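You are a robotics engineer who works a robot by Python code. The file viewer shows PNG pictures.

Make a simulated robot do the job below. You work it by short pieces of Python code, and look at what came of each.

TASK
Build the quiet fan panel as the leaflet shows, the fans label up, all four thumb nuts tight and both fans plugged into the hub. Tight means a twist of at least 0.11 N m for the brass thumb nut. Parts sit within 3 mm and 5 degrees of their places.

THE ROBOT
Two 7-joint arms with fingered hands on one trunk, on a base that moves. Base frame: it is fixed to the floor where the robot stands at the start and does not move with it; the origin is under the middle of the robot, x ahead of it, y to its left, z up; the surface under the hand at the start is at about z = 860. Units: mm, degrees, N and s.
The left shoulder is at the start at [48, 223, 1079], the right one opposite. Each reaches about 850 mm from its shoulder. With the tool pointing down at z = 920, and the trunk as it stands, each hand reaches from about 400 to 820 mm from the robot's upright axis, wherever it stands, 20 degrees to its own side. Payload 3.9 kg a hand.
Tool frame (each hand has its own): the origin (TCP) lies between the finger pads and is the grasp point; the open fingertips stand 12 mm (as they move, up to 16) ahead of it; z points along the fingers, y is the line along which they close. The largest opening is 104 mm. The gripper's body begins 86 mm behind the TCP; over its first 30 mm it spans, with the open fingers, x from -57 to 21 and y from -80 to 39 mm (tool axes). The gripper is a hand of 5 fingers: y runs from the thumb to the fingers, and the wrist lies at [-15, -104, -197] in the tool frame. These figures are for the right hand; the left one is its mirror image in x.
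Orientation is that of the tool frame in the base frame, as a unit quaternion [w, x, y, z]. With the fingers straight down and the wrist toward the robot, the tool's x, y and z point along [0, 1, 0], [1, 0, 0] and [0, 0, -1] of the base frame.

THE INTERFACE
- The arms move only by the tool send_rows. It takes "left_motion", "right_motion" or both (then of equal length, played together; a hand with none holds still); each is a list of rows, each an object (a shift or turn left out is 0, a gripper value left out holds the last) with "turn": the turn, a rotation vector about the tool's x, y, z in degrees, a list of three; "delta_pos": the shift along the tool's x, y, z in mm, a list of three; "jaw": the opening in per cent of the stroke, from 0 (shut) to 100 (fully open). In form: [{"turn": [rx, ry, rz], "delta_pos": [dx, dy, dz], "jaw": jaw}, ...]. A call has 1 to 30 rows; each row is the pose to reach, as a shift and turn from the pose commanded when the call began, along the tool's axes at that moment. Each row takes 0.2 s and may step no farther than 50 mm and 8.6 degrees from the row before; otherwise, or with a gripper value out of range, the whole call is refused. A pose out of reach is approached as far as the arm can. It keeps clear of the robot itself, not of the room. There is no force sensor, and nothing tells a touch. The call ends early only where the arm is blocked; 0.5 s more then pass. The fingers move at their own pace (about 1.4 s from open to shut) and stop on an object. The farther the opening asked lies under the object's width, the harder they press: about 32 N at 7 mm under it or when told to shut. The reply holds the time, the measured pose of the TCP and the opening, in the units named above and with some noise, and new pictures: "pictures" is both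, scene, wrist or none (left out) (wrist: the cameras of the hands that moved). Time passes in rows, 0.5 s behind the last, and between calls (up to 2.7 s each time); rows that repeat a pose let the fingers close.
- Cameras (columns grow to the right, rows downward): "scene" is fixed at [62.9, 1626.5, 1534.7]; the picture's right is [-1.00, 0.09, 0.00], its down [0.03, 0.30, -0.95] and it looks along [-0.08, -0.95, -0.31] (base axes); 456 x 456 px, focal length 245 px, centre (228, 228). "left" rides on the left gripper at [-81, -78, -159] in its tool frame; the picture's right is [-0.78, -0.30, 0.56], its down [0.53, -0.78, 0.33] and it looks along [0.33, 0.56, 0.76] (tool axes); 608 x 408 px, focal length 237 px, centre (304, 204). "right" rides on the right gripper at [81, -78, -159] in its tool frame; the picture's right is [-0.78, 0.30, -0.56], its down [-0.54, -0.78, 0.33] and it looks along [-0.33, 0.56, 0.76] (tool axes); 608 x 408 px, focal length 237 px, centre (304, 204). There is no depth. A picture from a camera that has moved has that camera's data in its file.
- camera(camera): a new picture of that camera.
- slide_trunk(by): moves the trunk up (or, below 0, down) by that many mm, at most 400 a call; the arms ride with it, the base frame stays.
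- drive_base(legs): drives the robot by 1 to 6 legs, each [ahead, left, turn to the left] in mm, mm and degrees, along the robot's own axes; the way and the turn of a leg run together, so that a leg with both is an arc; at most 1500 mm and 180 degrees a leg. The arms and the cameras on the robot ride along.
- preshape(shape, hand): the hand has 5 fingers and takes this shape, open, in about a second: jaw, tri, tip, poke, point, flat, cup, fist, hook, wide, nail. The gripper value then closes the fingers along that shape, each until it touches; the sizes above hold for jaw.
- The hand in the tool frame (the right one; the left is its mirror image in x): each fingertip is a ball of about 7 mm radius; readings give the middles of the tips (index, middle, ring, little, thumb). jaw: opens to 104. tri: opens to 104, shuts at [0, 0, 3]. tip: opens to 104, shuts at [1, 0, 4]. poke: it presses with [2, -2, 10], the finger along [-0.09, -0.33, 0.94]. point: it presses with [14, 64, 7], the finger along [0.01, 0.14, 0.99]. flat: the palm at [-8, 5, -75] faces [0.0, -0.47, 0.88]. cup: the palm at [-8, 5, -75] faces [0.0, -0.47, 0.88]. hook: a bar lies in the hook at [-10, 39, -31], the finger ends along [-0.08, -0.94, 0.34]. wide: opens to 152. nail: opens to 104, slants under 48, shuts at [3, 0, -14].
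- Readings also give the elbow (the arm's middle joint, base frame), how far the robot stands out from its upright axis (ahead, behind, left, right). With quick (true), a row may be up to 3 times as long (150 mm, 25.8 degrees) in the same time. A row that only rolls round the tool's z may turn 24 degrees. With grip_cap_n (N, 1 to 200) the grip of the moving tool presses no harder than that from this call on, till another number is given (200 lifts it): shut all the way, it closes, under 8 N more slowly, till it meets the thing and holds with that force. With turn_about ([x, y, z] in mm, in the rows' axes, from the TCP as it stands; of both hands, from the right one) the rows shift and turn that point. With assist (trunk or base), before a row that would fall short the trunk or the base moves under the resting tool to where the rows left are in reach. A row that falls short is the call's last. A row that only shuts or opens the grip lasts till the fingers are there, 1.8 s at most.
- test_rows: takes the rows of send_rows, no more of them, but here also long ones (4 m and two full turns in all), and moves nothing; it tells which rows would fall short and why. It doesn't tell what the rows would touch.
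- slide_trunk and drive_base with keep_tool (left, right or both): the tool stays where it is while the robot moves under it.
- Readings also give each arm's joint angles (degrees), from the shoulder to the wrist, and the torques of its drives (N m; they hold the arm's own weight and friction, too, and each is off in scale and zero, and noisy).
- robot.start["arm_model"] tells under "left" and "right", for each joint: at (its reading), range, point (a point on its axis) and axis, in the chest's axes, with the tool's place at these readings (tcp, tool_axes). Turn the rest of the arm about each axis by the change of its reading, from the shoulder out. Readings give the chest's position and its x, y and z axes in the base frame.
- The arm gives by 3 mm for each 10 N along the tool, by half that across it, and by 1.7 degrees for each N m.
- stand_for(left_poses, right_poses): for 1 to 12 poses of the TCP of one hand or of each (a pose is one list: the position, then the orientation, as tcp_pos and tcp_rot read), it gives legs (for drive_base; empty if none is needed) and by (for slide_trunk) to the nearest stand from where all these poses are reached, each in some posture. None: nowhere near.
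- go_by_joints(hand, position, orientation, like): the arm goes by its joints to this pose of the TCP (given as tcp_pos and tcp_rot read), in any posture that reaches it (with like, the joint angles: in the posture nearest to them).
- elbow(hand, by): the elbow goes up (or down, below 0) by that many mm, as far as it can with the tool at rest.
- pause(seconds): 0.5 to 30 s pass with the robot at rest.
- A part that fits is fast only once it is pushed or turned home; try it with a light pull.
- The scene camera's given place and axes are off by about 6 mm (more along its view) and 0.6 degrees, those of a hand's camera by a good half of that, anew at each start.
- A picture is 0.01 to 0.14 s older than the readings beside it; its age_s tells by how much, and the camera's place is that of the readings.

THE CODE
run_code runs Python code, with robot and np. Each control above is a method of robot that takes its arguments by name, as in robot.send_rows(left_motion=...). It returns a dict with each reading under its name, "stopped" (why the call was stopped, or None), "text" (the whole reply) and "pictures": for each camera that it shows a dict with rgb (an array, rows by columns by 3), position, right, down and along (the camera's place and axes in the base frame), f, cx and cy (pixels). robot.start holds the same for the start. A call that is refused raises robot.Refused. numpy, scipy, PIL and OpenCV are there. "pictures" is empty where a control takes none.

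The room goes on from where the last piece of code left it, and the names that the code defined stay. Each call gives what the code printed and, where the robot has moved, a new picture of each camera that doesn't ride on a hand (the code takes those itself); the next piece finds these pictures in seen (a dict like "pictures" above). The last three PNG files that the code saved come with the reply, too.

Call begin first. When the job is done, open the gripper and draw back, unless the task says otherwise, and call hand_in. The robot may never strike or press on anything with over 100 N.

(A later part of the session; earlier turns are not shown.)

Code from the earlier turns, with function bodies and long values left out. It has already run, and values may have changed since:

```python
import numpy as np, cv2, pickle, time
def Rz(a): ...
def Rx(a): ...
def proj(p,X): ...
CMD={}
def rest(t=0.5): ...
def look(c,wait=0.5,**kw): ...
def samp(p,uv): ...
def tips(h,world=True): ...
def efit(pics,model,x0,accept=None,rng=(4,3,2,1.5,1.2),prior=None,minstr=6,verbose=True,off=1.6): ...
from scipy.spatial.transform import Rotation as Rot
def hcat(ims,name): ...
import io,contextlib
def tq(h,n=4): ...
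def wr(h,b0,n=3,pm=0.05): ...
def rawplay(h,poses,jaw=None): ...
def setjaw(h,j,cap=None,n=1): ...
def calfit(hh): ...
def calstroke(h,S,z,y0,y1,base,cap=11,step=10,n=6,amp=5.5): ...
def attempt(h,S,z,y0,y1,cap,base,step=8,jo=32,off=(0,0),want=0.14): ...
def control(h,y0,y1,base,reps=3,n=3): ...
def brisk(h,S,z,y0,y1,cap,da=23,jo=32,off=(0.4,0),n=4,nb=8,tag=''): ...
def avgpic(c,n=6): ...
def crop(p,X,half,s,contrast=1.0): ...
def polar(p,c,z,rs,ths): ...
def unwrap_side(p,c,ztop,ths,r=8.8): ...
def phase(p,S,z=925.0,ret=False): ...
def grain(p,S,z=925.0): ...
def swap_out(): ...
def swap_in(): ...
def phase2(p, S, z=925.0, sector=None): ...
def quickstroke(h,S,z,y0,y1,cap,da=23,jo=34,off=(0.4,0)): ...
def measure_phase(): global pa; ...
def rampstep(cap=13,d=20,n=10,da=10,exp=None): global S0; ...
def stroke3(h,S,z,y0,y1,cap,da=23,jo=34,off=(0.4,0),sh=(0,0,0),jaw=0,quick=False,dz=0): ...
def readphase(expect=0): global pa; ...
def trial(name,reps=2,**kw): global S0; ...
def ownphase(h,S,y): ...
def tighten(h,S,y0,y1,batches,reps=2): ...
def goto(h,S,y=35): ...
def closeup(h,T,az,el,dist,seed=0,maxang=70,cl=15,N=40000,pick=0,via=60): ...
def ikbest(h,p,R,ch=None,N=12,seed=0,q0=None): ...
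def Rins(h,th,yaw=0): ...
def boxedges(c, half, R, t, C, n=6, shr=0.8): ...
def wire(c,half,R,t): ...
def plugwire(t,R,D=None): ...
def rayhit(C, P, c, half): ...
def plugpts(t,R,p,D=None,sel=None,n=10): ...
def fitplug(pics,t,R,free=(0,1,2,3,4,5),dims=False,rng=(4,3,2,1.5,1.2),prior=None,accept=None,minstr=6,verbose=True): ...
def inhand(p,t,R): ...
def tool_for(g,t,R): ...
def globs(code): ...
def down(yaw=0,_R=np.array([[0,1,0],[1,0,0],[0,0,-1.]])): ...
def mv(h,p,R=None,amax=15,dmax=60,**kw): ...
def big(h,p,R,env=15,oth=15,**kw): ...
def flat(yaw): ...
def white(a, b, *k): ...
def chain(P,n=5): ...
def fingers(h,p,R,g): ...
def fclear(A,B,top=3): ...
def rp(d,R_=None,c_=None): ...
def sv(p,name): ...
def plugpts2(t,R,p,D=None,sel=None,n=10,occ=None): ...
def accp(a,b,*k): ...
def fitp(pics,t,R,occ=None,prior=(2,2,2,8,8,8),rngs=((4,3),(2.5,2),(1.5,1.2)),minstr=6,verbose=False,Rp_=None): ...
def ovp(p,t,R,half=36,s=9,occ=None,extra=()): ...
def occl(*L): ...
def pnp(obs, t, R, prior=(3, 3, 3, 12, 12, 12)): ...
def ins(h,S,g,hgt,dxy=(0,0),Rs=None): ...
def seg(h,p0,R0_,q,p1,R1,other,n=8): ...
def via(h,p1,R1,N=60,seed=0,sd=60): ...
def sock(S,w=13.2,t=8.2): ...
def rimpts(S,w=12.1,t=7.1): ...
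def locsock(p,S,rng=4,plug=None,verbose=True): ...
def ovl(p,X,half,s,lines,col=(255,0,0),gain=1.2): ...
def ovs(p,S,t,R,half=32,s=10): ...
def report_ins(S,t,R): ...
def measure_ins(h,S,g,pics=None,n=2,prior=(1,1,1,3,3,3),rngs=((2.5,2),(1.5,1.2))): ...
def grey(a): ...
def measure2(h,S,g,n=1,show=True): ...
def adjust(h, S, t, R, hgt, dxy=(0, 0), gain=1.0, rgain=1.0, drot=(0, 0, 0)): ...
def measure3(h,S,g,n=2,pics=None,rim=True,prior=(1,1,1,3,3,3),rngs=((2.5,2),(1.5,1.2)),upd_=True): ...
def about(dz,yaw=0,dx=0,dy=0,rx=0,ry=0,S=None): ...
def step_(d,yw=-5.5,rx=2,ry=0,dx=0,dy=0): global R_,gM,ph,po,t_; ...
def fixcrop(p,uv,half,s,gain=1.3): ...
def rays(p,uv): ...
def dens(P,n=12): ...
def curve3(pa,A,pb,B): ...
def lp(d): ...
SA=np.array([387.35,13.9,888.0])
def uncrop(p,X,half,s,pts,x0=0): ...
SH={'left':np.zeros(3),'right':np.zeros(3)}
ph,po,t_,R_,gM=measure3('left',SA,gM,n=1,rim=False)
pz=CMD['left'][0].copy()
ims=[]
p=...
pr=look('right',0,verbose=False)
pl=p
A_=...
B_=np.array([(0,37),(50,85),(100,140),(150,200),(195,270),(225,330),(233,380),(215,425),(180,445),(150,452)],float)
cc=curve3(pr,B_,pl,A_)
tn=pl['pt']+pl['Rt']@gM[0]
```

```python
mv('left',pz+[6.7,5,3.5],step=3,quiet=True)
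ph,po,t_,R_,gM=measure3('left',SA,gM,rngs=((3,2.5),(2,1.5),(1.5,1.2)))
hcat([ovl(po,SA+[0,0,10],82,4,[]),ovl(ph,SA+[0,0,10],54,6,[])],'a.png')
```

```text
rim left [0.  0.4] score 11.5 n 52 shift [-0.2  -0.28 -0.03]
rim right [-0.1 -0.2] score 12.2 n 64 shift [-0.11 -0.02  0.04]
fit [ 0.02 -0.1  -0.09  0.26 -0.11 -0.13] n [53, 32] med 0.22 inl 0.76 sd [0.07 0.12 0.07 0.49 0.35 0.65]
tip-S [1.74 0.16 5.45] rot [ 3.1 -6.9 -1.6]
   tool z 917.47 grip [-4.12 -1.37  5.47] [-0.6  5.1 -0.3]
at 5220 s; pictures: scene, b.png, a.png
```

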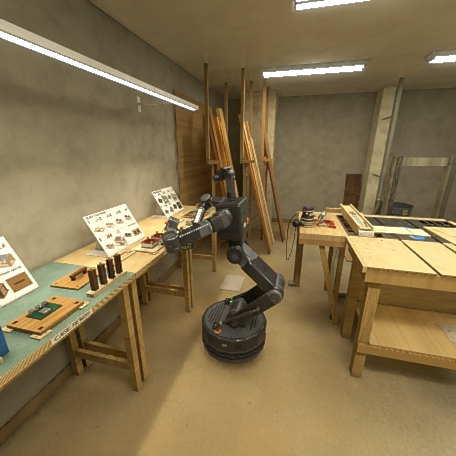

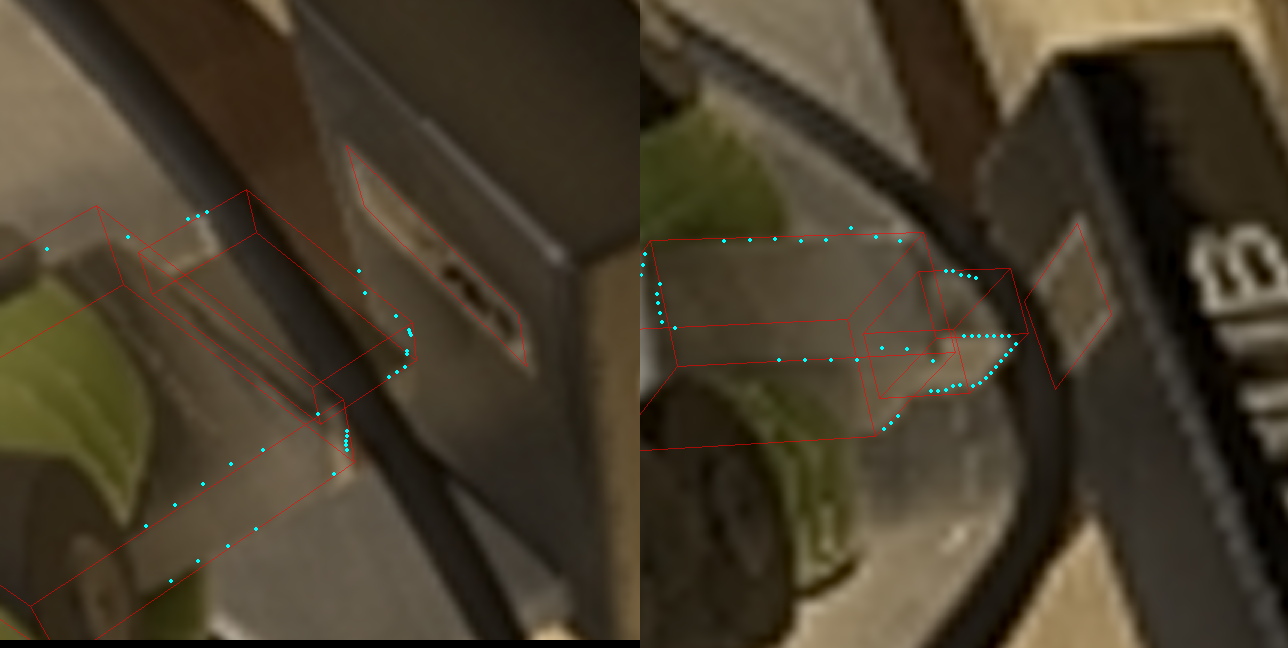

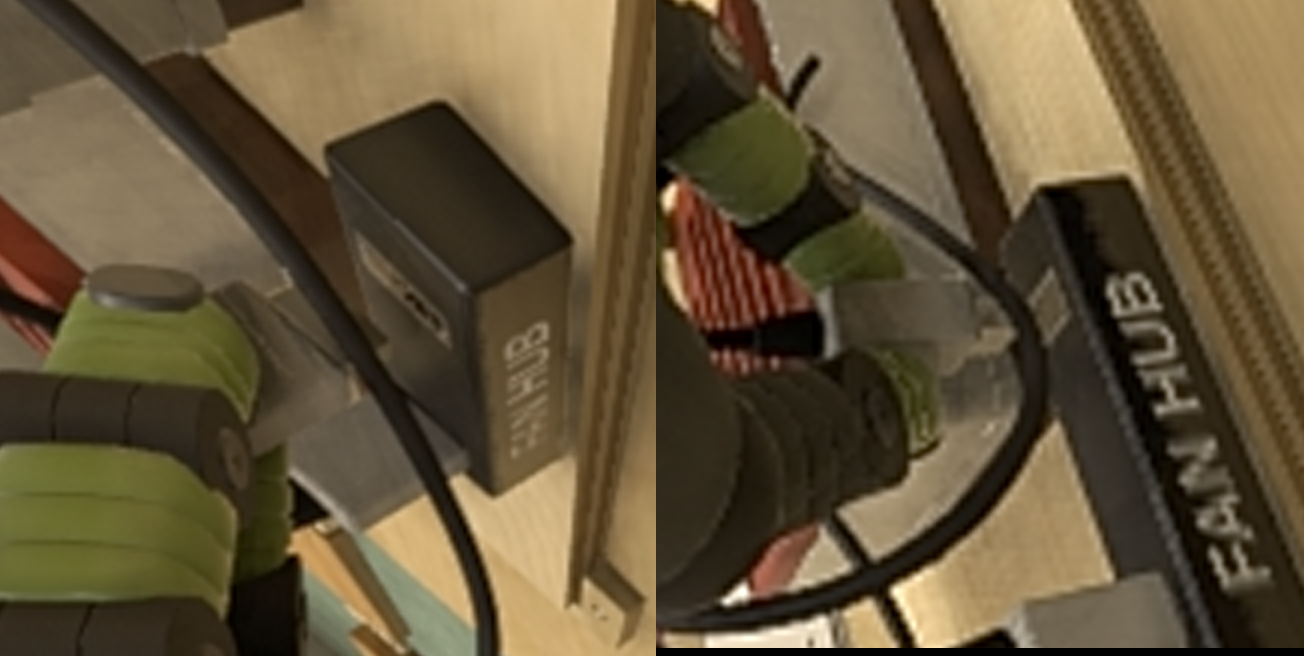

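```python
B_=uncrop(po,SA+[0,0,10],82,4,[(110,72),(180,140),(245,205),(300,275),(345,340),(395,405),(435,475),(468,550),(487,620)])
A_=uncrop(ph,SA+[0,0,10],54,6,[(860,182),(920,220),(975,262),(1015,310),(1035,370),(1022,440),(985,500),(930,548),(870,582),(780,610)],656)
cc=curve3(po,B_,ph,A_); print((cc-np.r_[SA,0]).round(1)[::2])
loc=(cc[:,:3]-t_)@R_; print(loc.round(1)[6:20])
```

```text
[[ 12.7 -29.6  13.1   0.4]
 [ 10.3 -26.2  12.3   0.3]
 [  7.6 -22.8  11.5   0.2]
 [  5.  -18.7  10.7   0.1]
 [  1.5 -15.6  10.8   0.2]
 [ -1.9 -11.9  11.    0. ]
 [ -5.7  -8.7  11.6   0.1]
 [ -9.4  -4.3  11.7   0. ]
 [-13.4   0.7  12.1   0.1]
 [-18.    5.3  13.3   0.1]
 [-23.2   9.5  15.4   0. ]
 [-28.2  14.3  17.8   0. ]]
[[ -4.6 -18.4  11.5]
 [ -2.8 -16.9  11.3]
 [ -0.9 -15.4  11.1]
 [  0.8 -13.3  11.1]
 [  2.5 -11.8  10.7]
 [  4.4 -10.3  10.3]
 [  6.3  -8.8   9.9]
 [  8.2  -6.6   9.7]
 [ 10.2  -4.5   9.6]
 [ 11.9  -1.1   9.7]
 [ 14.2   0.5   8.9]
 [ 16.5   2.7   8.2]
 [ 18.8   5.    7.5]
 [ 21.4   6.8   6.2]]
at 5220 s; pictures: none, as the robot has not moved
```

```python
CC0=cc[:,:3].copy(); tC0=t_.copy()
def measure4(h,S,g,n=2,rim=False,prior=(1,1,1,3,3,3),rngs=((2.5,2),(1.5,1.2)),quiet=True):
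    o='left' if h=='right' else 'right'
    ph,po=avgpic(h,n),avgpic(o,n)
    for p in (ph,po):
        p['position']=p['position']+SH[p['cam']]; p['pt']=p['pt']+SH[p['cam']]
    t,R=ph['pt']+ph['Rt']@g[0],ph['Rt']@g[1]
    if rim:
        for p in (ph,po):
            if p['cam'] in rim: SH[p['cam']]=SH[p['cam']]+0.7*locsock(p,S,plug=(t,R),rng=1.0)
    t=ph['pt']+ph['Rt']@g[0]
    oc=occl(fingers(h,ph['pt'],ph['Rt'],6))
    oc=np.r_[oc,[[S[0]+x_,S[1]+y_,S[2]-4.3,4.3] for x_ in (-7,-3.5,0,3.5,7) for y_ in (-4,0,4)]]
    cs=dens(CC0,2)+0.75*(t-tC0); cs[:,2]=np.maximum(cs[:,2],S[2]+1.7); oc=np.r_[oc,np.c_[cs,np.full(len(cs),2.0)]]
    with contextlib.redirect_stdout(io.StringIO()): t,R=fitp([ph,po],t,R,oc,prior=prior,rngs=rngs)
    report_ins(S,t,R); g2=inhand(ph,t,R); print('   tool z %.2f'%ph['pt'][2],'grip',g2[0].round(2),np.degrees(Rot.from_matrix(g2[1]@g[1].T).as_rotvec()).round(1),[int(q[1].sum()) for q in efit.O],tips(h,False)[[0,4]].ravel())
    hcat([ovs(po,S,t,R,40,8),ovs(ph,S,t,R,27,12)],'b.png')
    return ph,po,t,R,g2
setjaw('left',0,cap=15,n=3)
adjust('left',SA,t_,R_,5.0)
ph,po,t_,R_,gM=measure4('left',SA,gM,rim=('right',))
```

```text
rim right [0.1 0.2] score 12.3 n 64 shift [ 0.11  0.02 -0.04]
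tip-S [0.4  1.09 7.05] rot [-0.4  0.1 -0.8]
   tool z 917.98 grip [-2.51 -2.03  4.94] [-0.8 -0.2  0.2] [23, 26] [-0.4  8.8  4.   4.2 -9.5  1.8]
at 5223 s; pictures: scene, b.png
```

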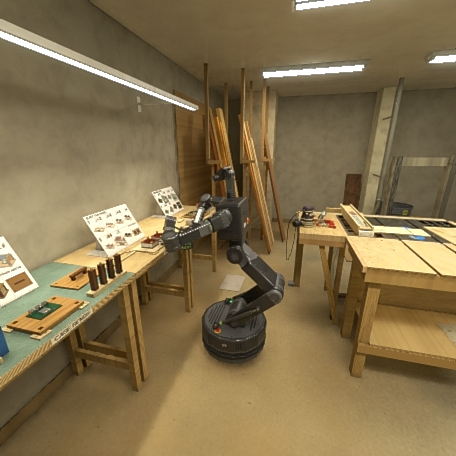

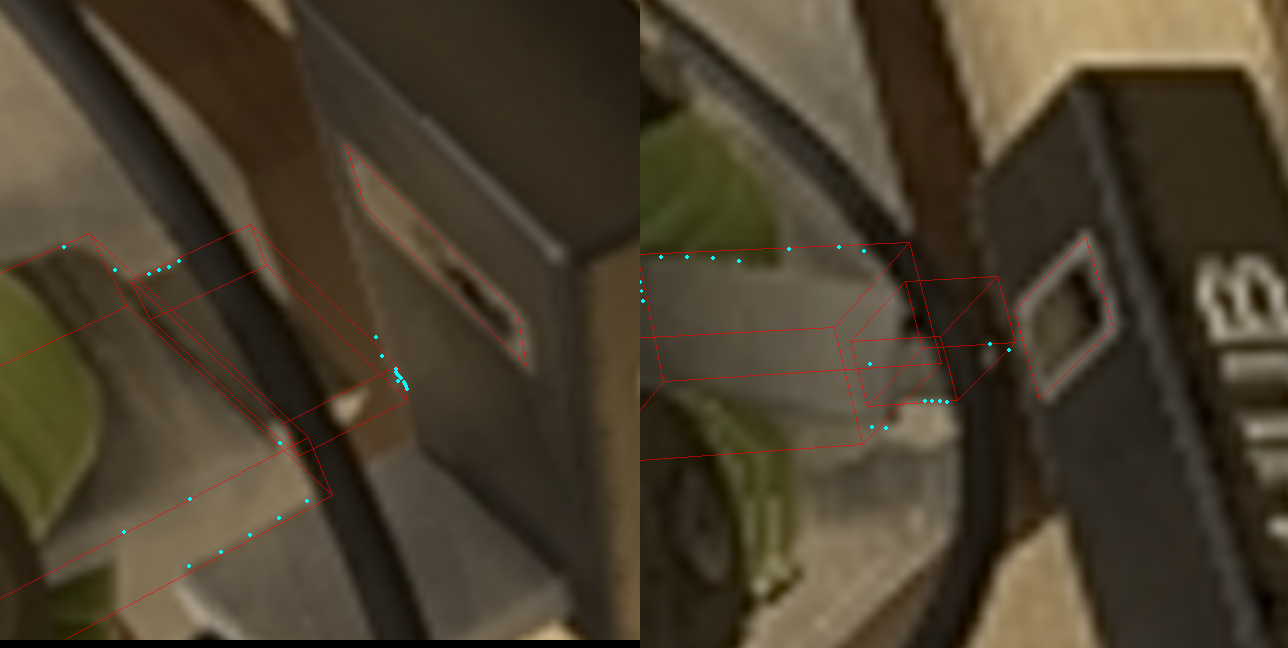

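```python
ph=avgpic('left',2); po=avgpic('right',2)
for p in (ph,po):
    p['position']=p['position']+SH[p['cam']]; p['pt']=p['pt']+SH[p['cam']]
print(tips('left',False)[[0,4]])
Xc=SA+[0,0,20]
hcat([ovl(po,Xc,56,6,[],gain=1.6),ovl(ph,Xc,28,12,[],gain=1.6)],'a.png')
```

```text
[[-0.4  8.8  4. ]
 [ 4.2 -9.5  1.8]]
at 5225 s; pictures: scene, a.png
```

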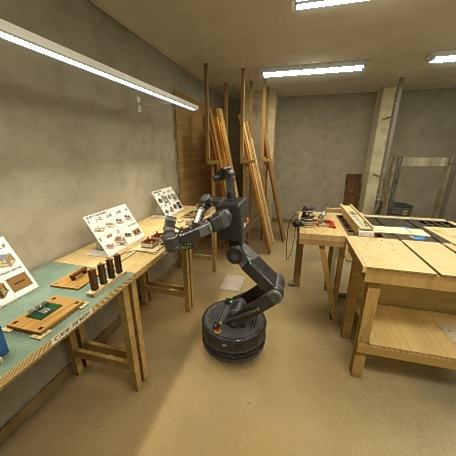

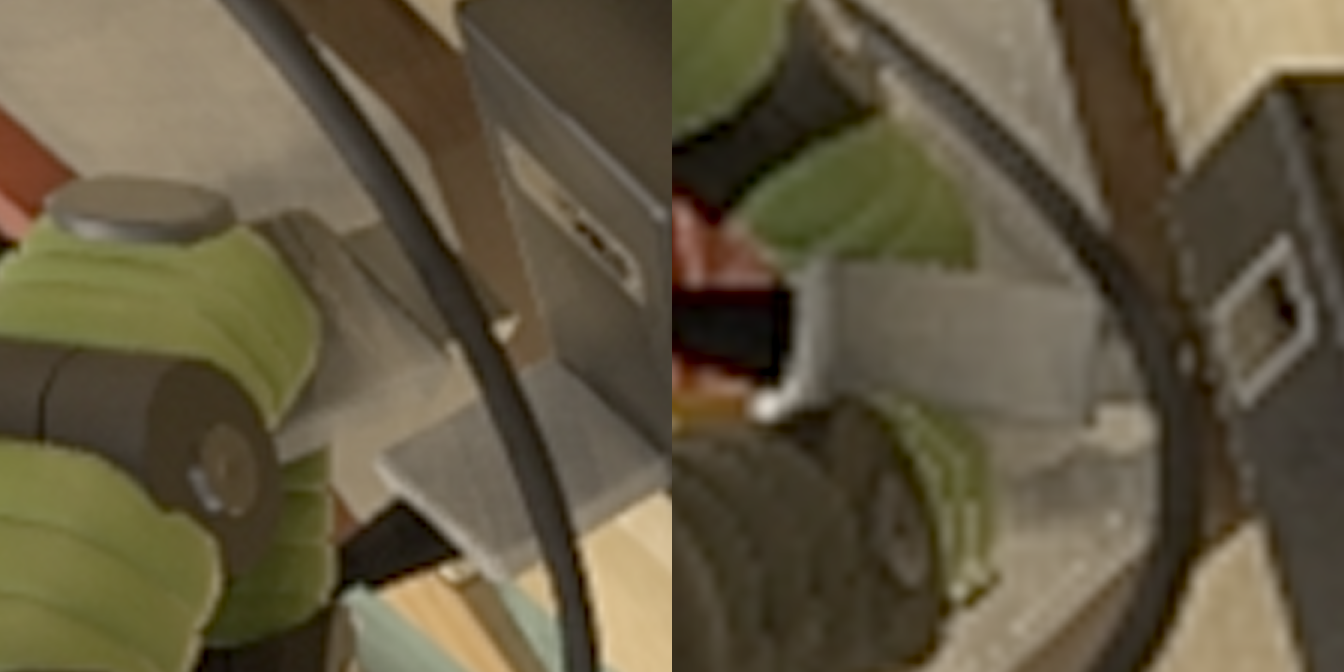

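```python
a,b,l=6.7,4.2,9.8
O_=[(ph,Xc,28,12,835-672,262,(a,-b,-l)),(ph,Xc,28,12,828-672,390,(a,b,-l)),(ph,Xc,28,12,1097-672,295,(a,-b,l)),(ph,Xc,28,12,1085-672,425,(a,b,l)),(ph,Xc,28,12,765-672,412,(-a,b,-l)),
    (po,Xc,56,6,303,210,(-a,-b,l)),(po,Xc,56,6,445,345,(a,-b,l)),(po,Xc,56,6,515,317,(5,-2.5,17.3))]
t1,R1=pnp(O_,t_,R_); report_ins(SA,t1,R1)
oc=occl(fingers('left',ph['pt'],ph['Rt'],6)); cs=dens(CC0,2)+0.75*(t1-tC0); oc=np.r_[oc,np.c_[cs,np.full(len(cs),2.0)]]
t_,R_=fitp([ph,po],t1,R1,oc,prior=(0.5,0.5,0.5,2,2,2),rngs=((1.5,1.2),)); report_ins(SA,t_,R_); gM=inhand(ph,t_,R_); print(gM)
hcat([ovp(po,t_,R_,56,6),ovp(ph,t_,R_,28,12)],'b.png')
```

```text
pnp [ 2.04 -0.21  1.06 13.66  0.81 -7.95] res [-0.7 -0.5 -1.  -1.1  0.1  0.9  0.7  0.  -0.6  1.5 -0.8 -1.6  1.2  2.   0.6 -0.8]
tip-S [2.46 4.97 8.58] rot [13.3  1.  -8.7]
fit [-0.35 -0.47  0.04  0.69  0.8  -1.17] n [45, 24] med 0.15 inl 0.88 sd [0.07 0.1  0.08 0.52 0.37 0.67]
tip-S [1.96 4.71 8.67] rot [13.9  1.8 -9.9]
(array([-0.64, -1.2 ,  4.93]), array([[-0.75,  0.39, -0.54],
       [-0.25, -0.92, -0.32],
       [-0.61, -0.11,  0.78]]))
at 5225 s; pictures: b.png
```

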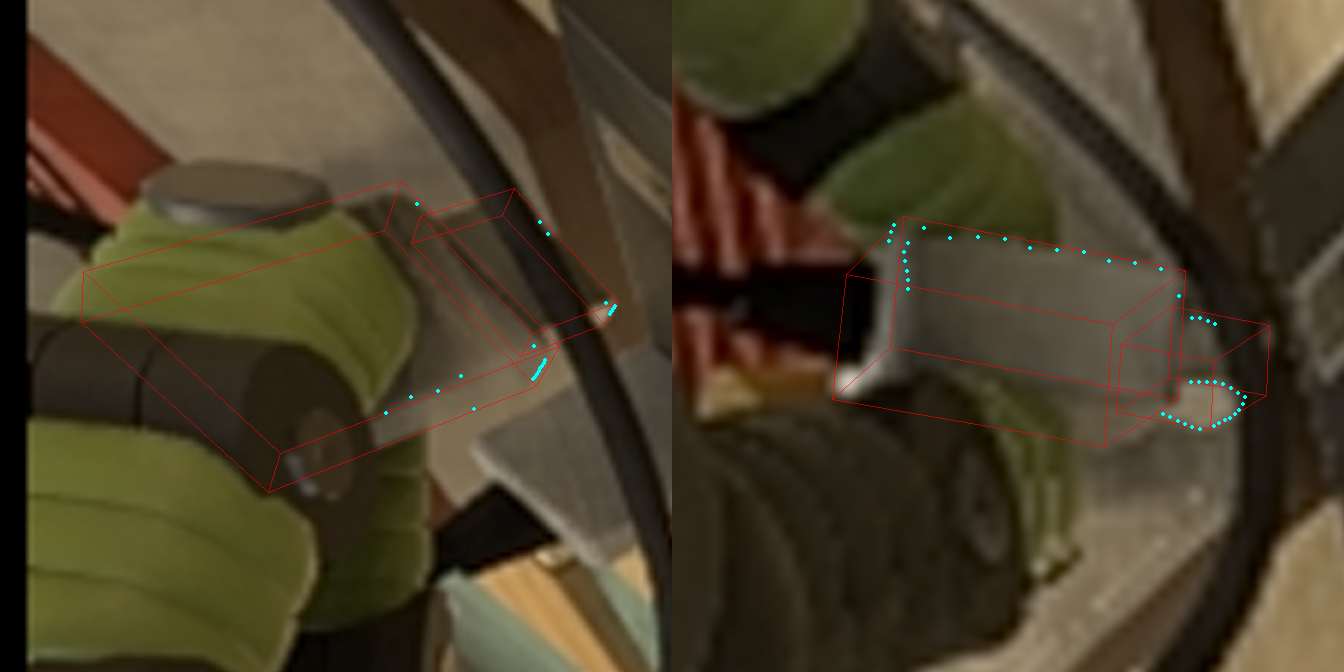

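```python
for cap in (11,8):
    setjaw('left',0,cap=cap,n=4); rest(0.5); print(cap,tips('left',False)[[0,4]].ravel())
ph=avgpic('left',2); po=avgpic('right',2)
for p in (ph,po):
    p['position']=p['position']+SH[p['cam']]; p['pt']=p['pt']+SH[p['cam']]
hcat([ovl(po,Xc,56,6,[],gain=1.6),ovl(ph,Xc,28,12,[],gain=1.6)],'a.png')
```

```text
11 [ -0.7   8.6   3.7   3.1 -10.6   2.2]
8 [-1.4  8.9  5.2  2.4 -9.9  3.8]
at 5230 s; pictures: scene, a.png
```

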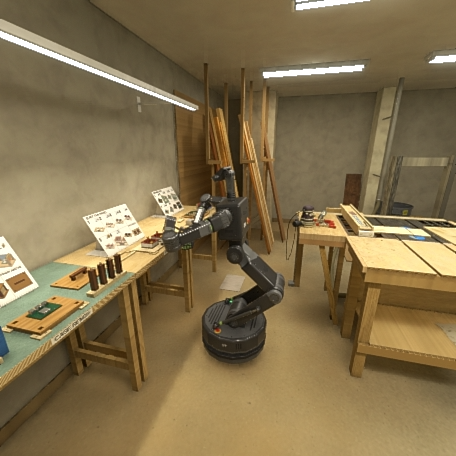

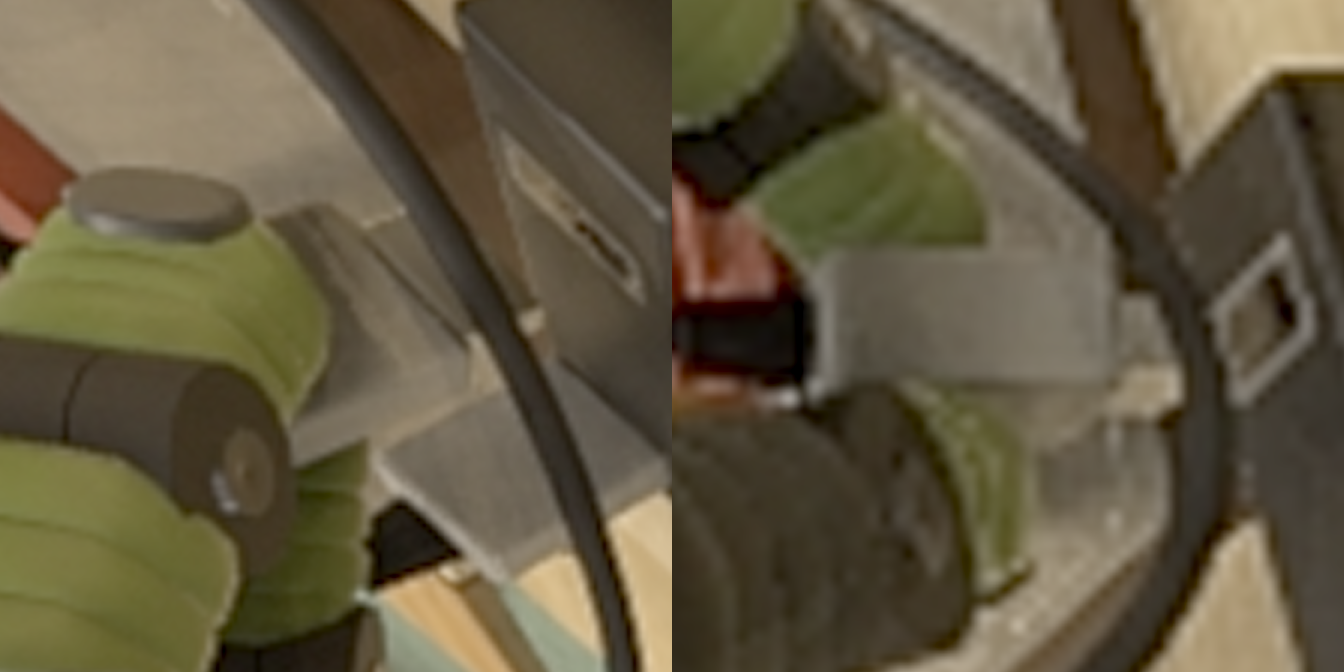

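```python
def escore(pics,t,R,oc):
    s=0;n=0
    for p in pics:
        sel=plugpts2(t,R,p,occ=oc); X,Tn=plugpts2(t,R,p,None,sel)
        if len(X)==0: continue
        uv=proj(p,X); tt=proj(p,X+0.1*Tn)-uv; tt/=np.linalg.norm(tt,axis=1,keepdims=True); nn=np.c_[-tt[:,1],tt[:,0]]
        g=np.linalg.norm(samp(p,uv+0.6*nn)-samp(p,uv-0.6*nn),axis=1); s+=np.minimum(g,20).sum(); n+=len(g)
    return s/(n+15)
def measure5(h,S,g,n=2,rim=False,starts=((0,0,0),(-6,0,4),(6,0,-4),(0,4,0),(0,-4,0)),pics=None):
    o='left' if h=='right' else 'right'
    if pics is None:
        ph,po=avgpic(h,n),avgpic(o,n)
        for p in (ph,po):
            p['position']=p['position']+SH[p['cam']]; p['pt']=p['pt']+SH[p['cam']]
    else: ph,po=pics
    t,R=ph['pt']+ph['Rt']@g[0],ph['Rt']@g[1]
    if rim:
        for p in (ph,po):
            if p['cam'] in rim: SH[p['cam']]=SH[p['cam']]+0.7*locsock(p,S,plug=(t,R),rng=1.0)
    t=ph['pt']+ph['Rt']@g[0]
    oc=occl(fingers(h,ph['pt'],ph['Rt'],6))
    oc=np.r_[oc,[[S[0]+x_,S[1]+y_,S[2]-4.3,4.3] for x_ in (-7,-3.5,0,3.5,7) for y_ in (-4,0,4)]]
    cs=dens(CC0,2)+0.75*(t-tC0); cs[:,2]=np.maximum(cs[:,2],S[2]+1.7); oc=np.r_[oc,np.c_[cs,np.full(len(cs),2.0)]]
    best=None; pv_=t-4*R[:,2]
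    for s_ in starts:
        dR=Rot.from_rotvec(np.radians(s_)).as_matrix()
        with contextlib.redirect_stdout(io.StringIO()): t2,R2=fitp([ph,po],pv_+dR@(t-pv_),dR@R,oc,prior=(1,1,1,3,3,3),rngs=((2.5,2),(1.5,1.2)))
        sc=escore([ph,po],t2,R2,oc)
        if best is None or sc>best[0]: best=(sc,t2,R2,efit.O)
    sc,t,R,efit.O=best
    report_ins(S,t,R); g2=inhand(ph,t,R); print('   sc %.1f tool z %.2f'%(sc,ph['pt'][2]),'grip',g2[0].round(2),np.degrees(Rot.from_matrix(g2[1]@g[1].T).as_rotvec()).round(1),[int(q[1].sum()) for q in efit.O],tips(h,False)[[0,4]].ravel())
    hcat([ovs(po,S+[0,0,0],t,R,46,7),ovs(ph,S,t,R,32,10)],'b.png')
    return ph,po,t,R,g2
g_=(gM[0]+[-1.2,0,0.7],ph['Rt'].T@Rx(-6)@Rz(3)@ph['Rt']@gM[1])
ph,po,t_,R_,gM=measure5('left',SA,g_,pics=(ph,po))
```

```text
tip-S [0.51 2.34 6.93] rot [ 7.5  3.3 -4.7]
   sc 14.3 tool z 917.93 grip [-2.11 -1.02  5.63] [ 1.3 -1.2 -2.1] [49, 37] [-1.4  8.9  5.2  2.4 -9.9  3.8]
at 5230 s; pictures: b.png
```

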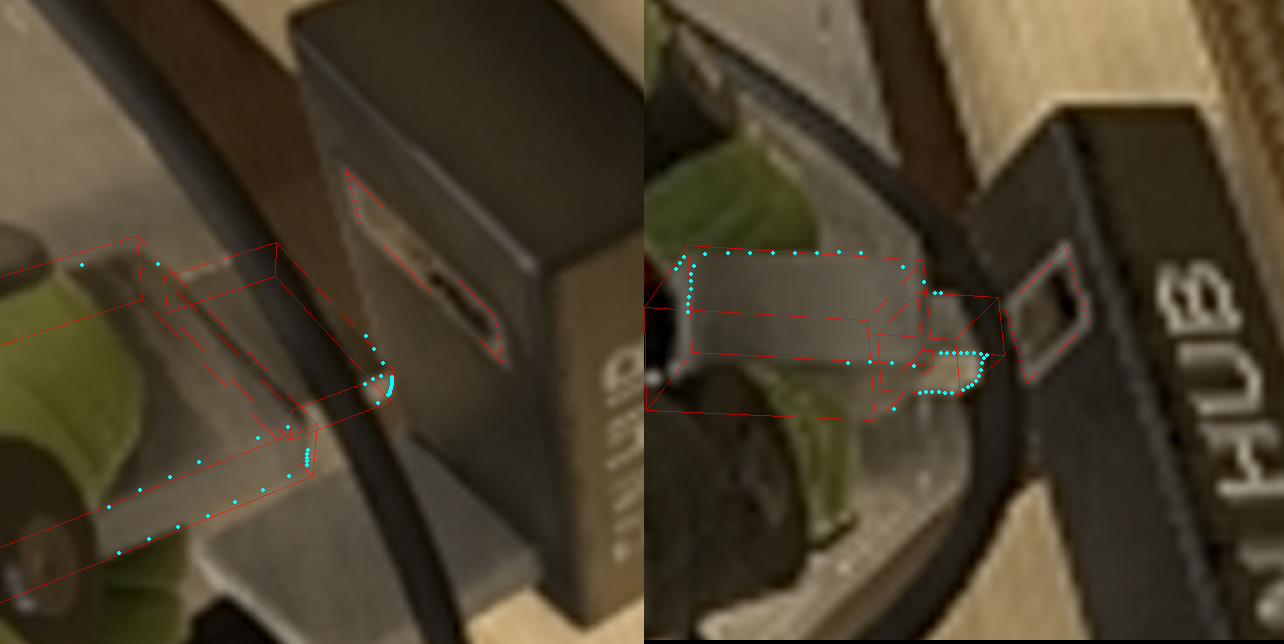

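```python
setjaw('left',0,cap=10,n=3)
adjust('left',SA,t_,R_,6.0)
ph,po,t_,R_,gM=measure5('left',SA,gM,rim=('right','left'))
```

```text
rim left [-0.1  0.6] score 9.3 n 52 shift [-0.28 -0.44 -0.03]
rim right [-0.   0.1] score 11.4 n 64 shift [ 0.04 -0.01 -0.04]
tip-S [ 1.02 -1.12  5.31] rot [-2.5 -1.8 -0.2]
   sc 12.6 tool z 916.44 grip [-1.69 -0.62  6.07] [-2.2  1.6 -1.5] [32, 33] [-1.1  9.2  5.6  2.4 -9.9  3.8]
at 5235 s; pictures: scene, b.png
```

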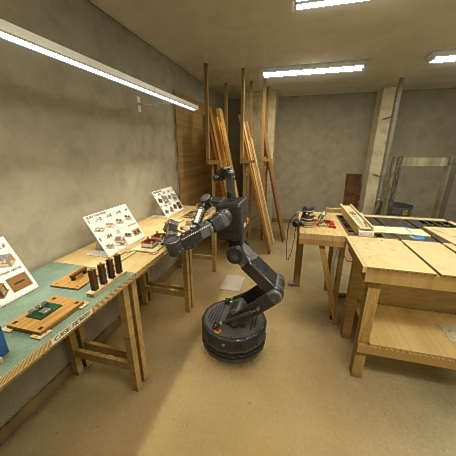

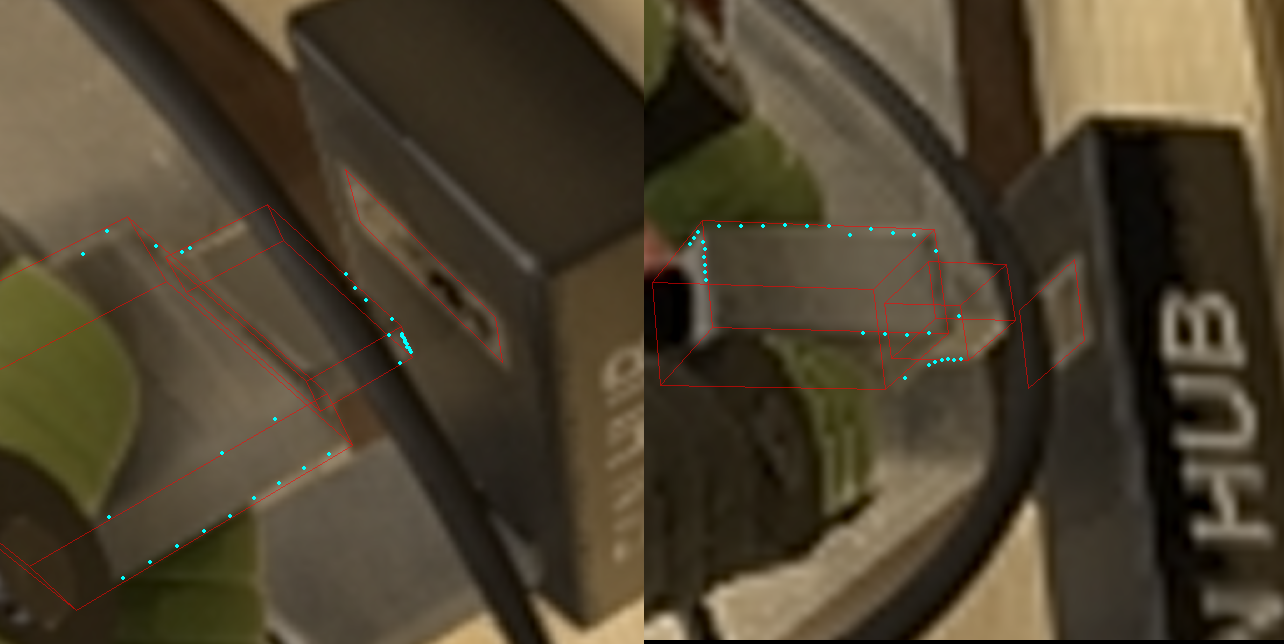

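```python
B_=uncrop(po,SA+[0,0,8],46,7,[(150,80),(225,160),(290,235),(350,315),(405,390),(450,470),(495,550),(525,620)])
A_=uncrop(ph,SA+[0,0,8],32,10,[(800,25),(870,85),(935,150),(990,220),(1022,300),(1020,400),(995,480),(945,560),(880,625)],644)
cc=curve3(po,B_,ph,A_); print((cc-np.r_[SA,0]).round(1)[::2])
CC0=cc[:,:3].copy(); tC0=t_.copy()
```

```text
[[  5.5 -21.3   9.6   0.1]
 [  3.4 -18.7   9.1   0.1]
 [  1.  -16.6   8.9   0.2]
 [ -1.1 -14.1   8.6   0.2]
 [ -3.5 -11.3   8.7   0. ]
 [ -5.9  -8.7   8.8   0. ]
 [ -8.4  -6.    8.9   0.1]
 [-11.5  -4.2   9.7   0. ]
 [-14.   -0.8  10.2   0. ]
 [-16.9   2.6  10.8   0. ]
 [-18.7   7.6  11.4   0. ]]
at 5235 s; pictures: none, as the robot has not moved
```

```python
adjust('left',SA,t_,R_,2.5,dxy=(0.2,0),gain=0.85,rgain=0.7)
ph,po,t_,R_,gM=measure5('left',SA,gM,starts=((0,0,0),(-3,0,2),(3,0,-2)))
```

```text
tip-S [-0.01 -0.15  2.37] rot [-0.8  1.2  4. ]
   sc 12.7 tool z 913.69 grip [-1.64 -0.78  6.23] [ 2.9 -1.2 -3.2] [41, 27] [-1.1  9.2  5.6  2.4 -9.9  3.8]
at 5238 s; pictures: scene, b.png
```

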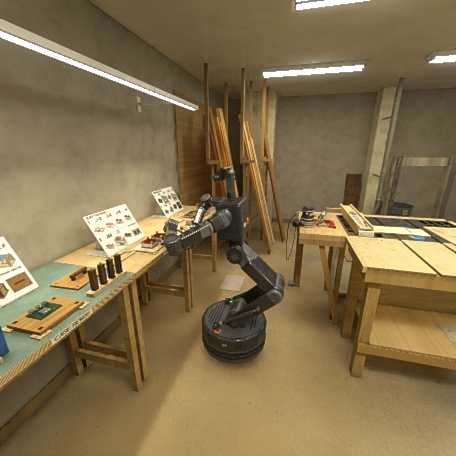

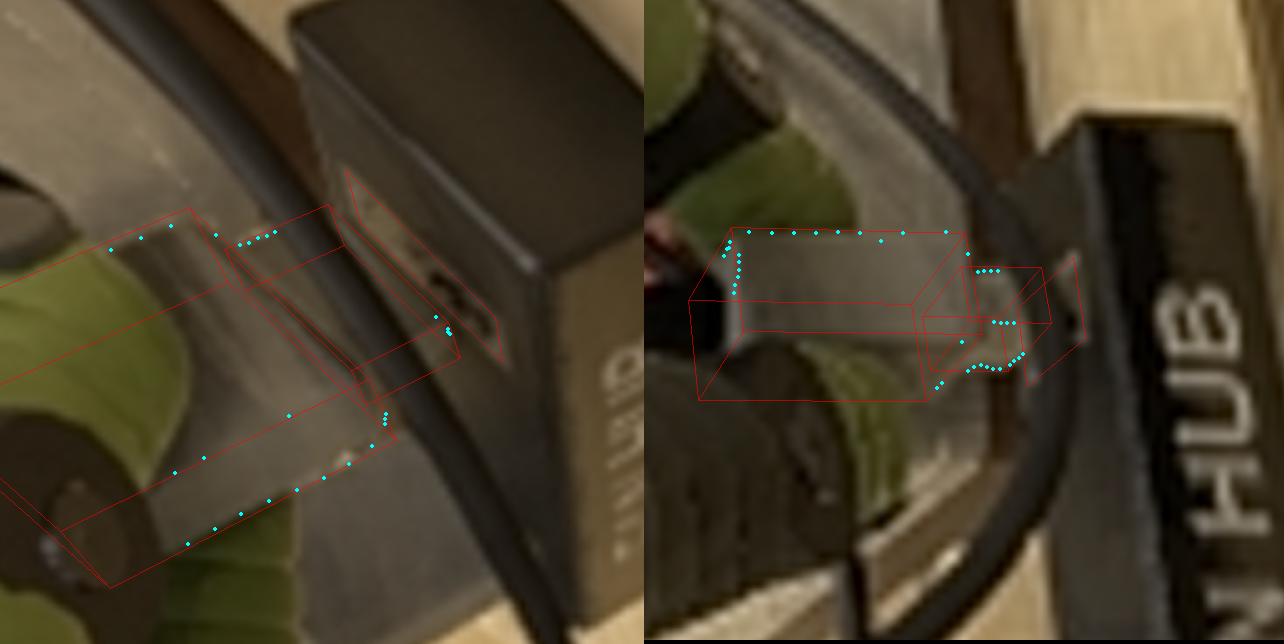

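```python
b0=tq('left',3).mean(0)
pZ=CMD['left'][0].copy(); RZ=CMD['left'][1].copy()
def aboutA(dz,yaw=0,dx=0,dy=0,rx=0,ry=0):
    dR=Rot.from_rotvec(np.radians([rx,ry,yaw])).as_matrix(); o=SA+[0,0,2.4]
    return o+dR@(pZ-o)+[dx,dy,-dz],dR@RZ
def stepA(d,yw=0,rx=0,ry=0,dx=0,dy=0,pre=()):
    global gM,t_,R_,ph,po
    rawplay('left',[aboutA(x_,yw,dx,dy,rx,ry) for x_ in list(pre)+[d,d]])
    F=wr('left',b0,2); print('d',d,'F',F.round(2)[:3],end=' ')
    ph,po,t_,R_,gM=measure5('left',SA,gM,n=1,starts=((0,0,0),(-3,0,2),(3,0,-2)))
    return F
stepA(5.5,yw=-2,dx=0.2,pre=(1,2,3,4))
```

```text
d 5.5 F [-0.96  0.8  -2.92] tip-S [ 0.71  0.32 -0.89] rot [ 0.5  0.1 -0.3]
   sc 13.1 tool z 909.80 grip [-1.2  -0.56  5.81] [-0.6  0.8  2.9] [42, 22] [-1.1  9.2  5.6  2.4 -9.9  3.8]
at 5242 s; pictures: scene, b.png
```

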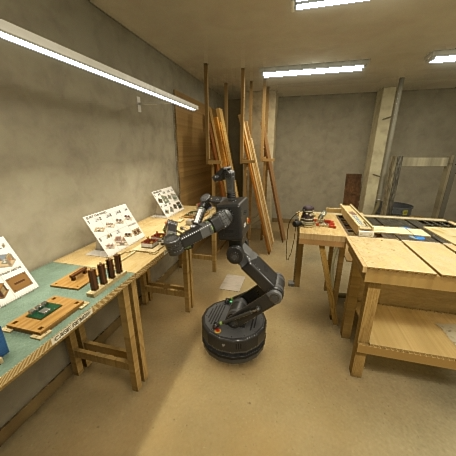

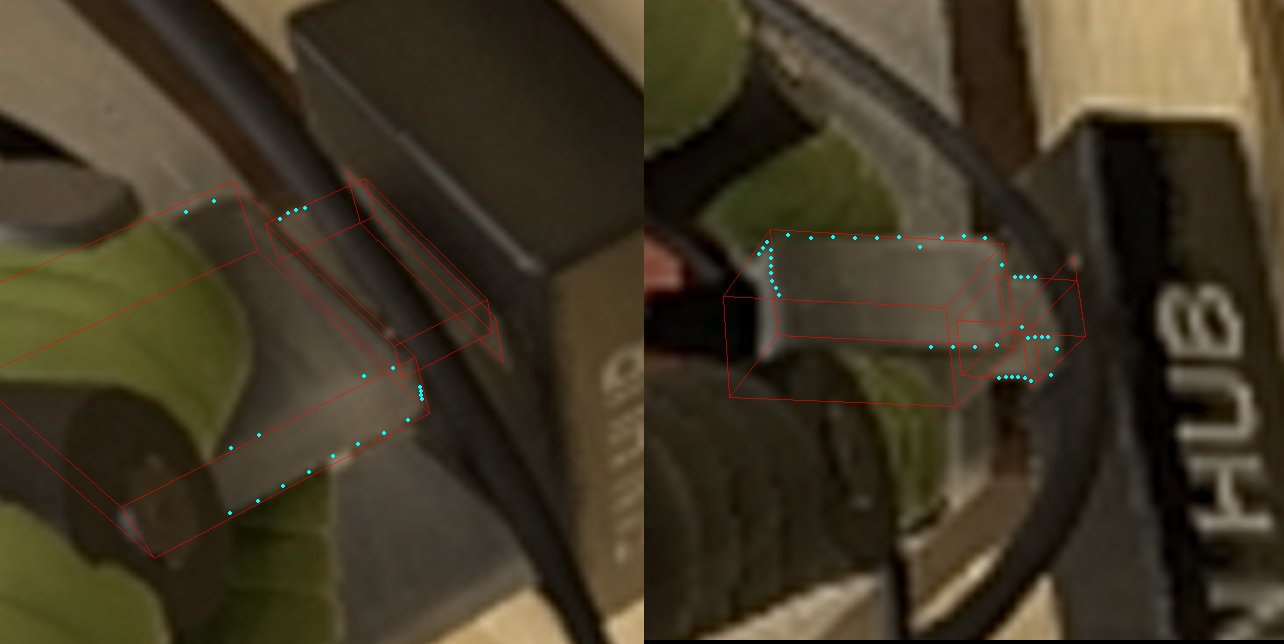

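```python
F=stepA(7.0,yw=-2,dx=-0.6,dy=-0.2)
F=stepA(8.5,yw=-2,dx=-0.8,dy=-0.2,rx=-1)
```

```text
d 7.0 F [-0.94  0.72 -4.81] tip-S [ 0.66  0.03 -1.31] rot [-0.5 -1.2  0.6]
   sc 13.0 tool z 908.78 grip [-0.95 -0.65  5.21] [-0.5  1.1 -1.2] [36, 22] [ -1.1   9.2   5.6   3.8 -10.1   2.7]
d 8.5 F [-0.43  1.09 -5.86] tip-S [ 0.36 -0.09 -1.52] rot [-0.7 -1.5  0.4]
   sc 13.4 tool z 908.33 grip [-0.99 -0.61  4.91] [0.3 0.3 0.5] [32, 21] [ -1.1   9.2   5.6   3.8 -10.1   2.7]
at 5248 s; pictures: scene, b.png
```

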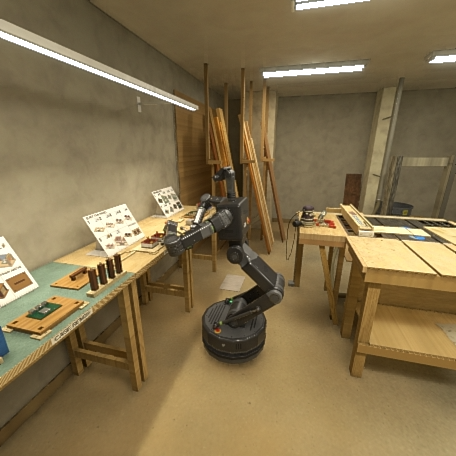

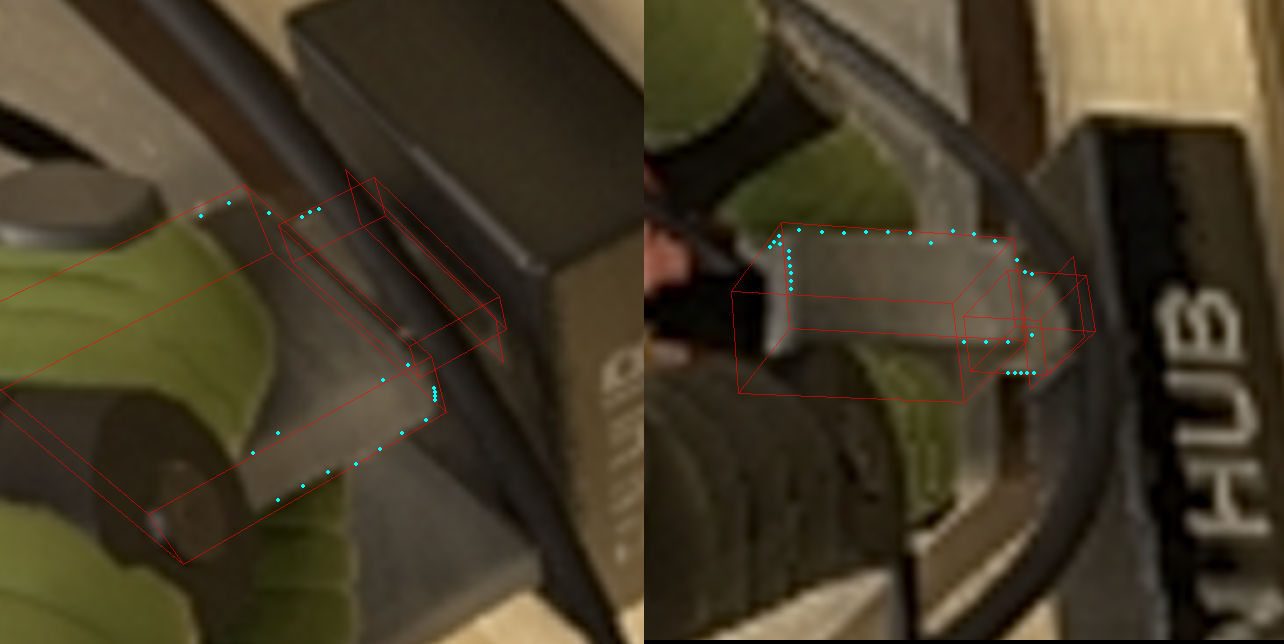

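```python
setjaw('left',0,cap=17,n=3)
F=stepA(9.5,yw=0,dx=-1.0,dy=-0.2,rx=-2)
```

```text
d 9.5 F [ 0.17  3.32 -1.98] tip-S [ 0.1  -0.1  -2.23] rot [2.9 0.5 0.8]
   sc 12.6 tool z 905.91 grip [1.21 0.55 4.69] [ 3.4 -1.5  3.9] [31, 15] [-2.3  9.6  4.8  4.2 -7.4  1.2]
at 5251 s; pictures: scene, b.png
```

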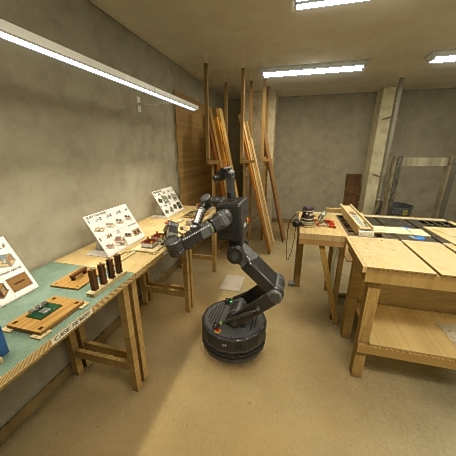

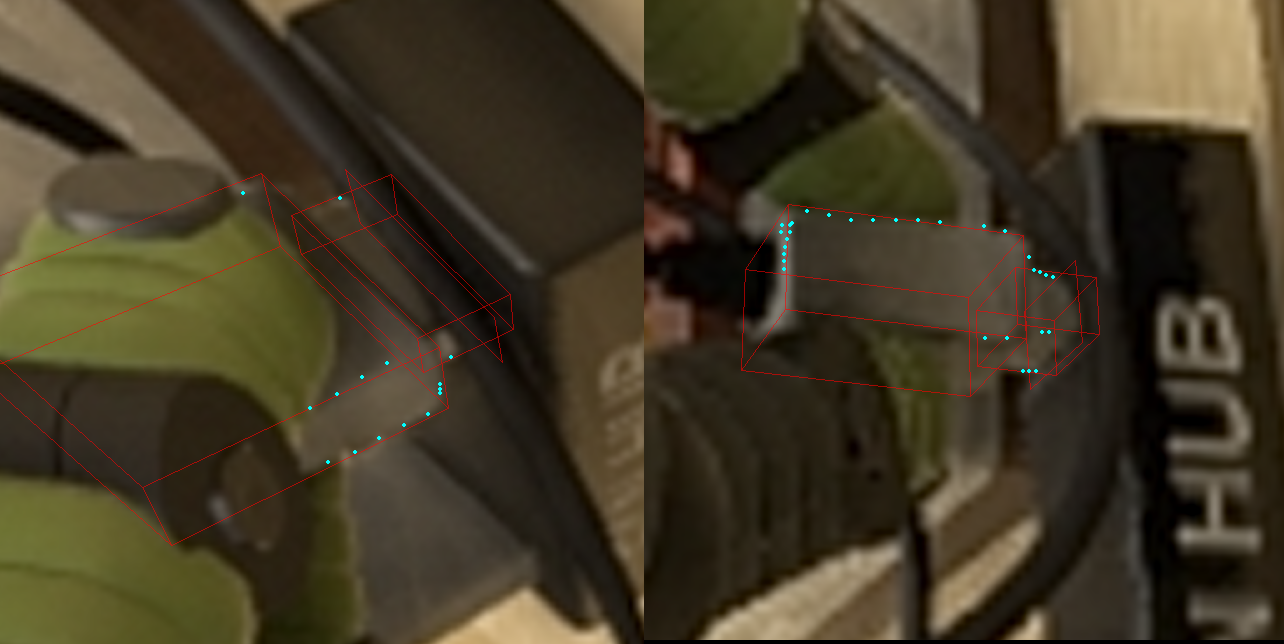

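```python
F=stepA(11.5,yw=1,dx=-1.2,dy=0.5,rx=-3)
F=stepA(13.0,yw=1,dx=-1.4,dy=0.5,rx=-3)
```

```text
d 11.5 F [-0.42  3.4  -4.5 ] tip-S [-0.23 -0.13 -2.61] rot [ 3.3 -1.3  0.3]
   sc 12.1 tool z 904.97 grip [1.24 0.78 4.09] [-0.3  1.6  2.3] [25, 15] [-2.3  9.6  4.8  6.  -7.2  2.7]
d 13.0 F [-0.45  4.41 -6.35] tip-S [-0.81 -0.57 -3.71] rot [ 2.2  1.2 -2.6]
   sc 11.2 tool z 904.50 grip [0.97 1.04 4.77] [-1.6 -3.4  1.4] [24, 13] [-2.3  9.6  4.8  6.  -7.2  2.7]
at 5257 s; pictures: scene, b.png
```

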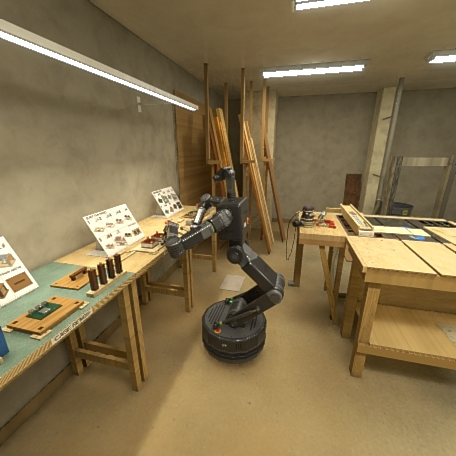

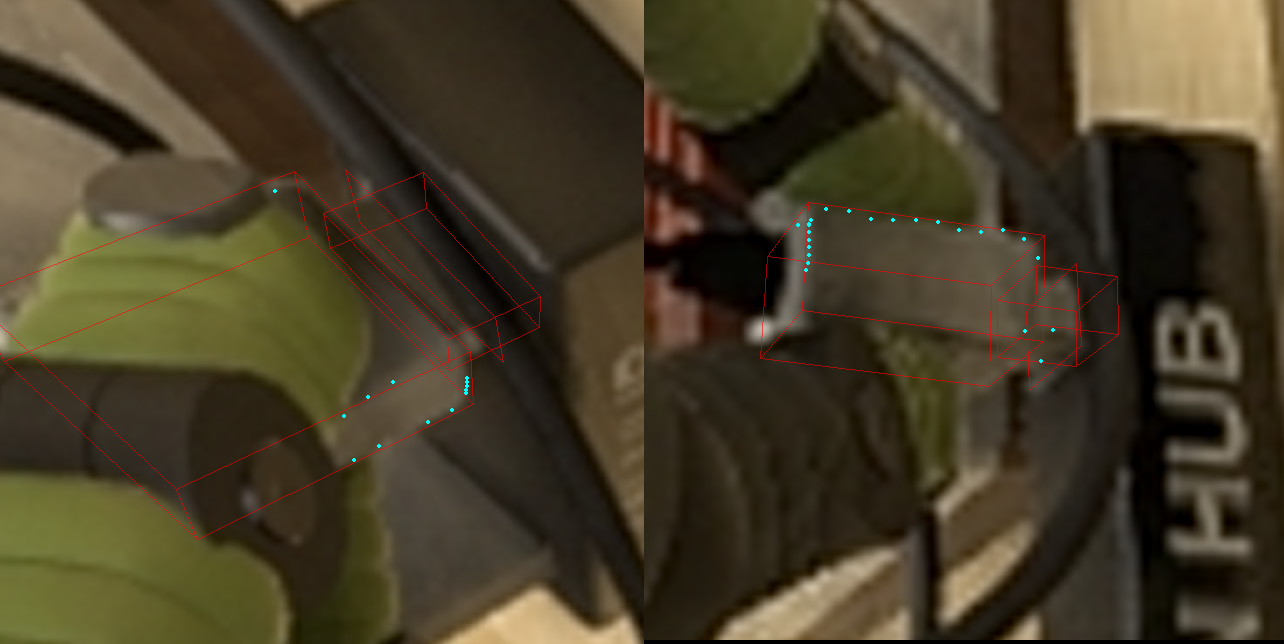

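```python
F=stepA(14.8,yw=2,dx=-1.2,dy=-0.9,rx=-5)
F=stepA(16.5,yw=2,dx=-1.2,dy=-1.2,rx=-5)
```

```text
d 14.8 F [-0.94  3.74 -7.04] tip-S [ 0.03 -0.17 -3.99] rot [ 2.8 -1.7 -1.8]
   sc 10.9 tool z 903.84 grip [1.35 0.83 4.54] [0.8 3.2 1.8] [16, 13] [-2.3  9.6  4.8  6.7 -7.4  2.7]
d 16.5 F [ 0.08  3.43 -9.44] tip-S [-0.11 -0.43 -4.27] rot [ 2.2 -0.8  1.2]
   sc 11.0 tool z 903.34 grip [1.78 0.84 4.56] [ 1.6 -0.2 -2.8] [14, 11] [-2.3  9.6  4.8  6.7 -7.4  2.7]
at 5262 s; pictures: scene, b.png
```

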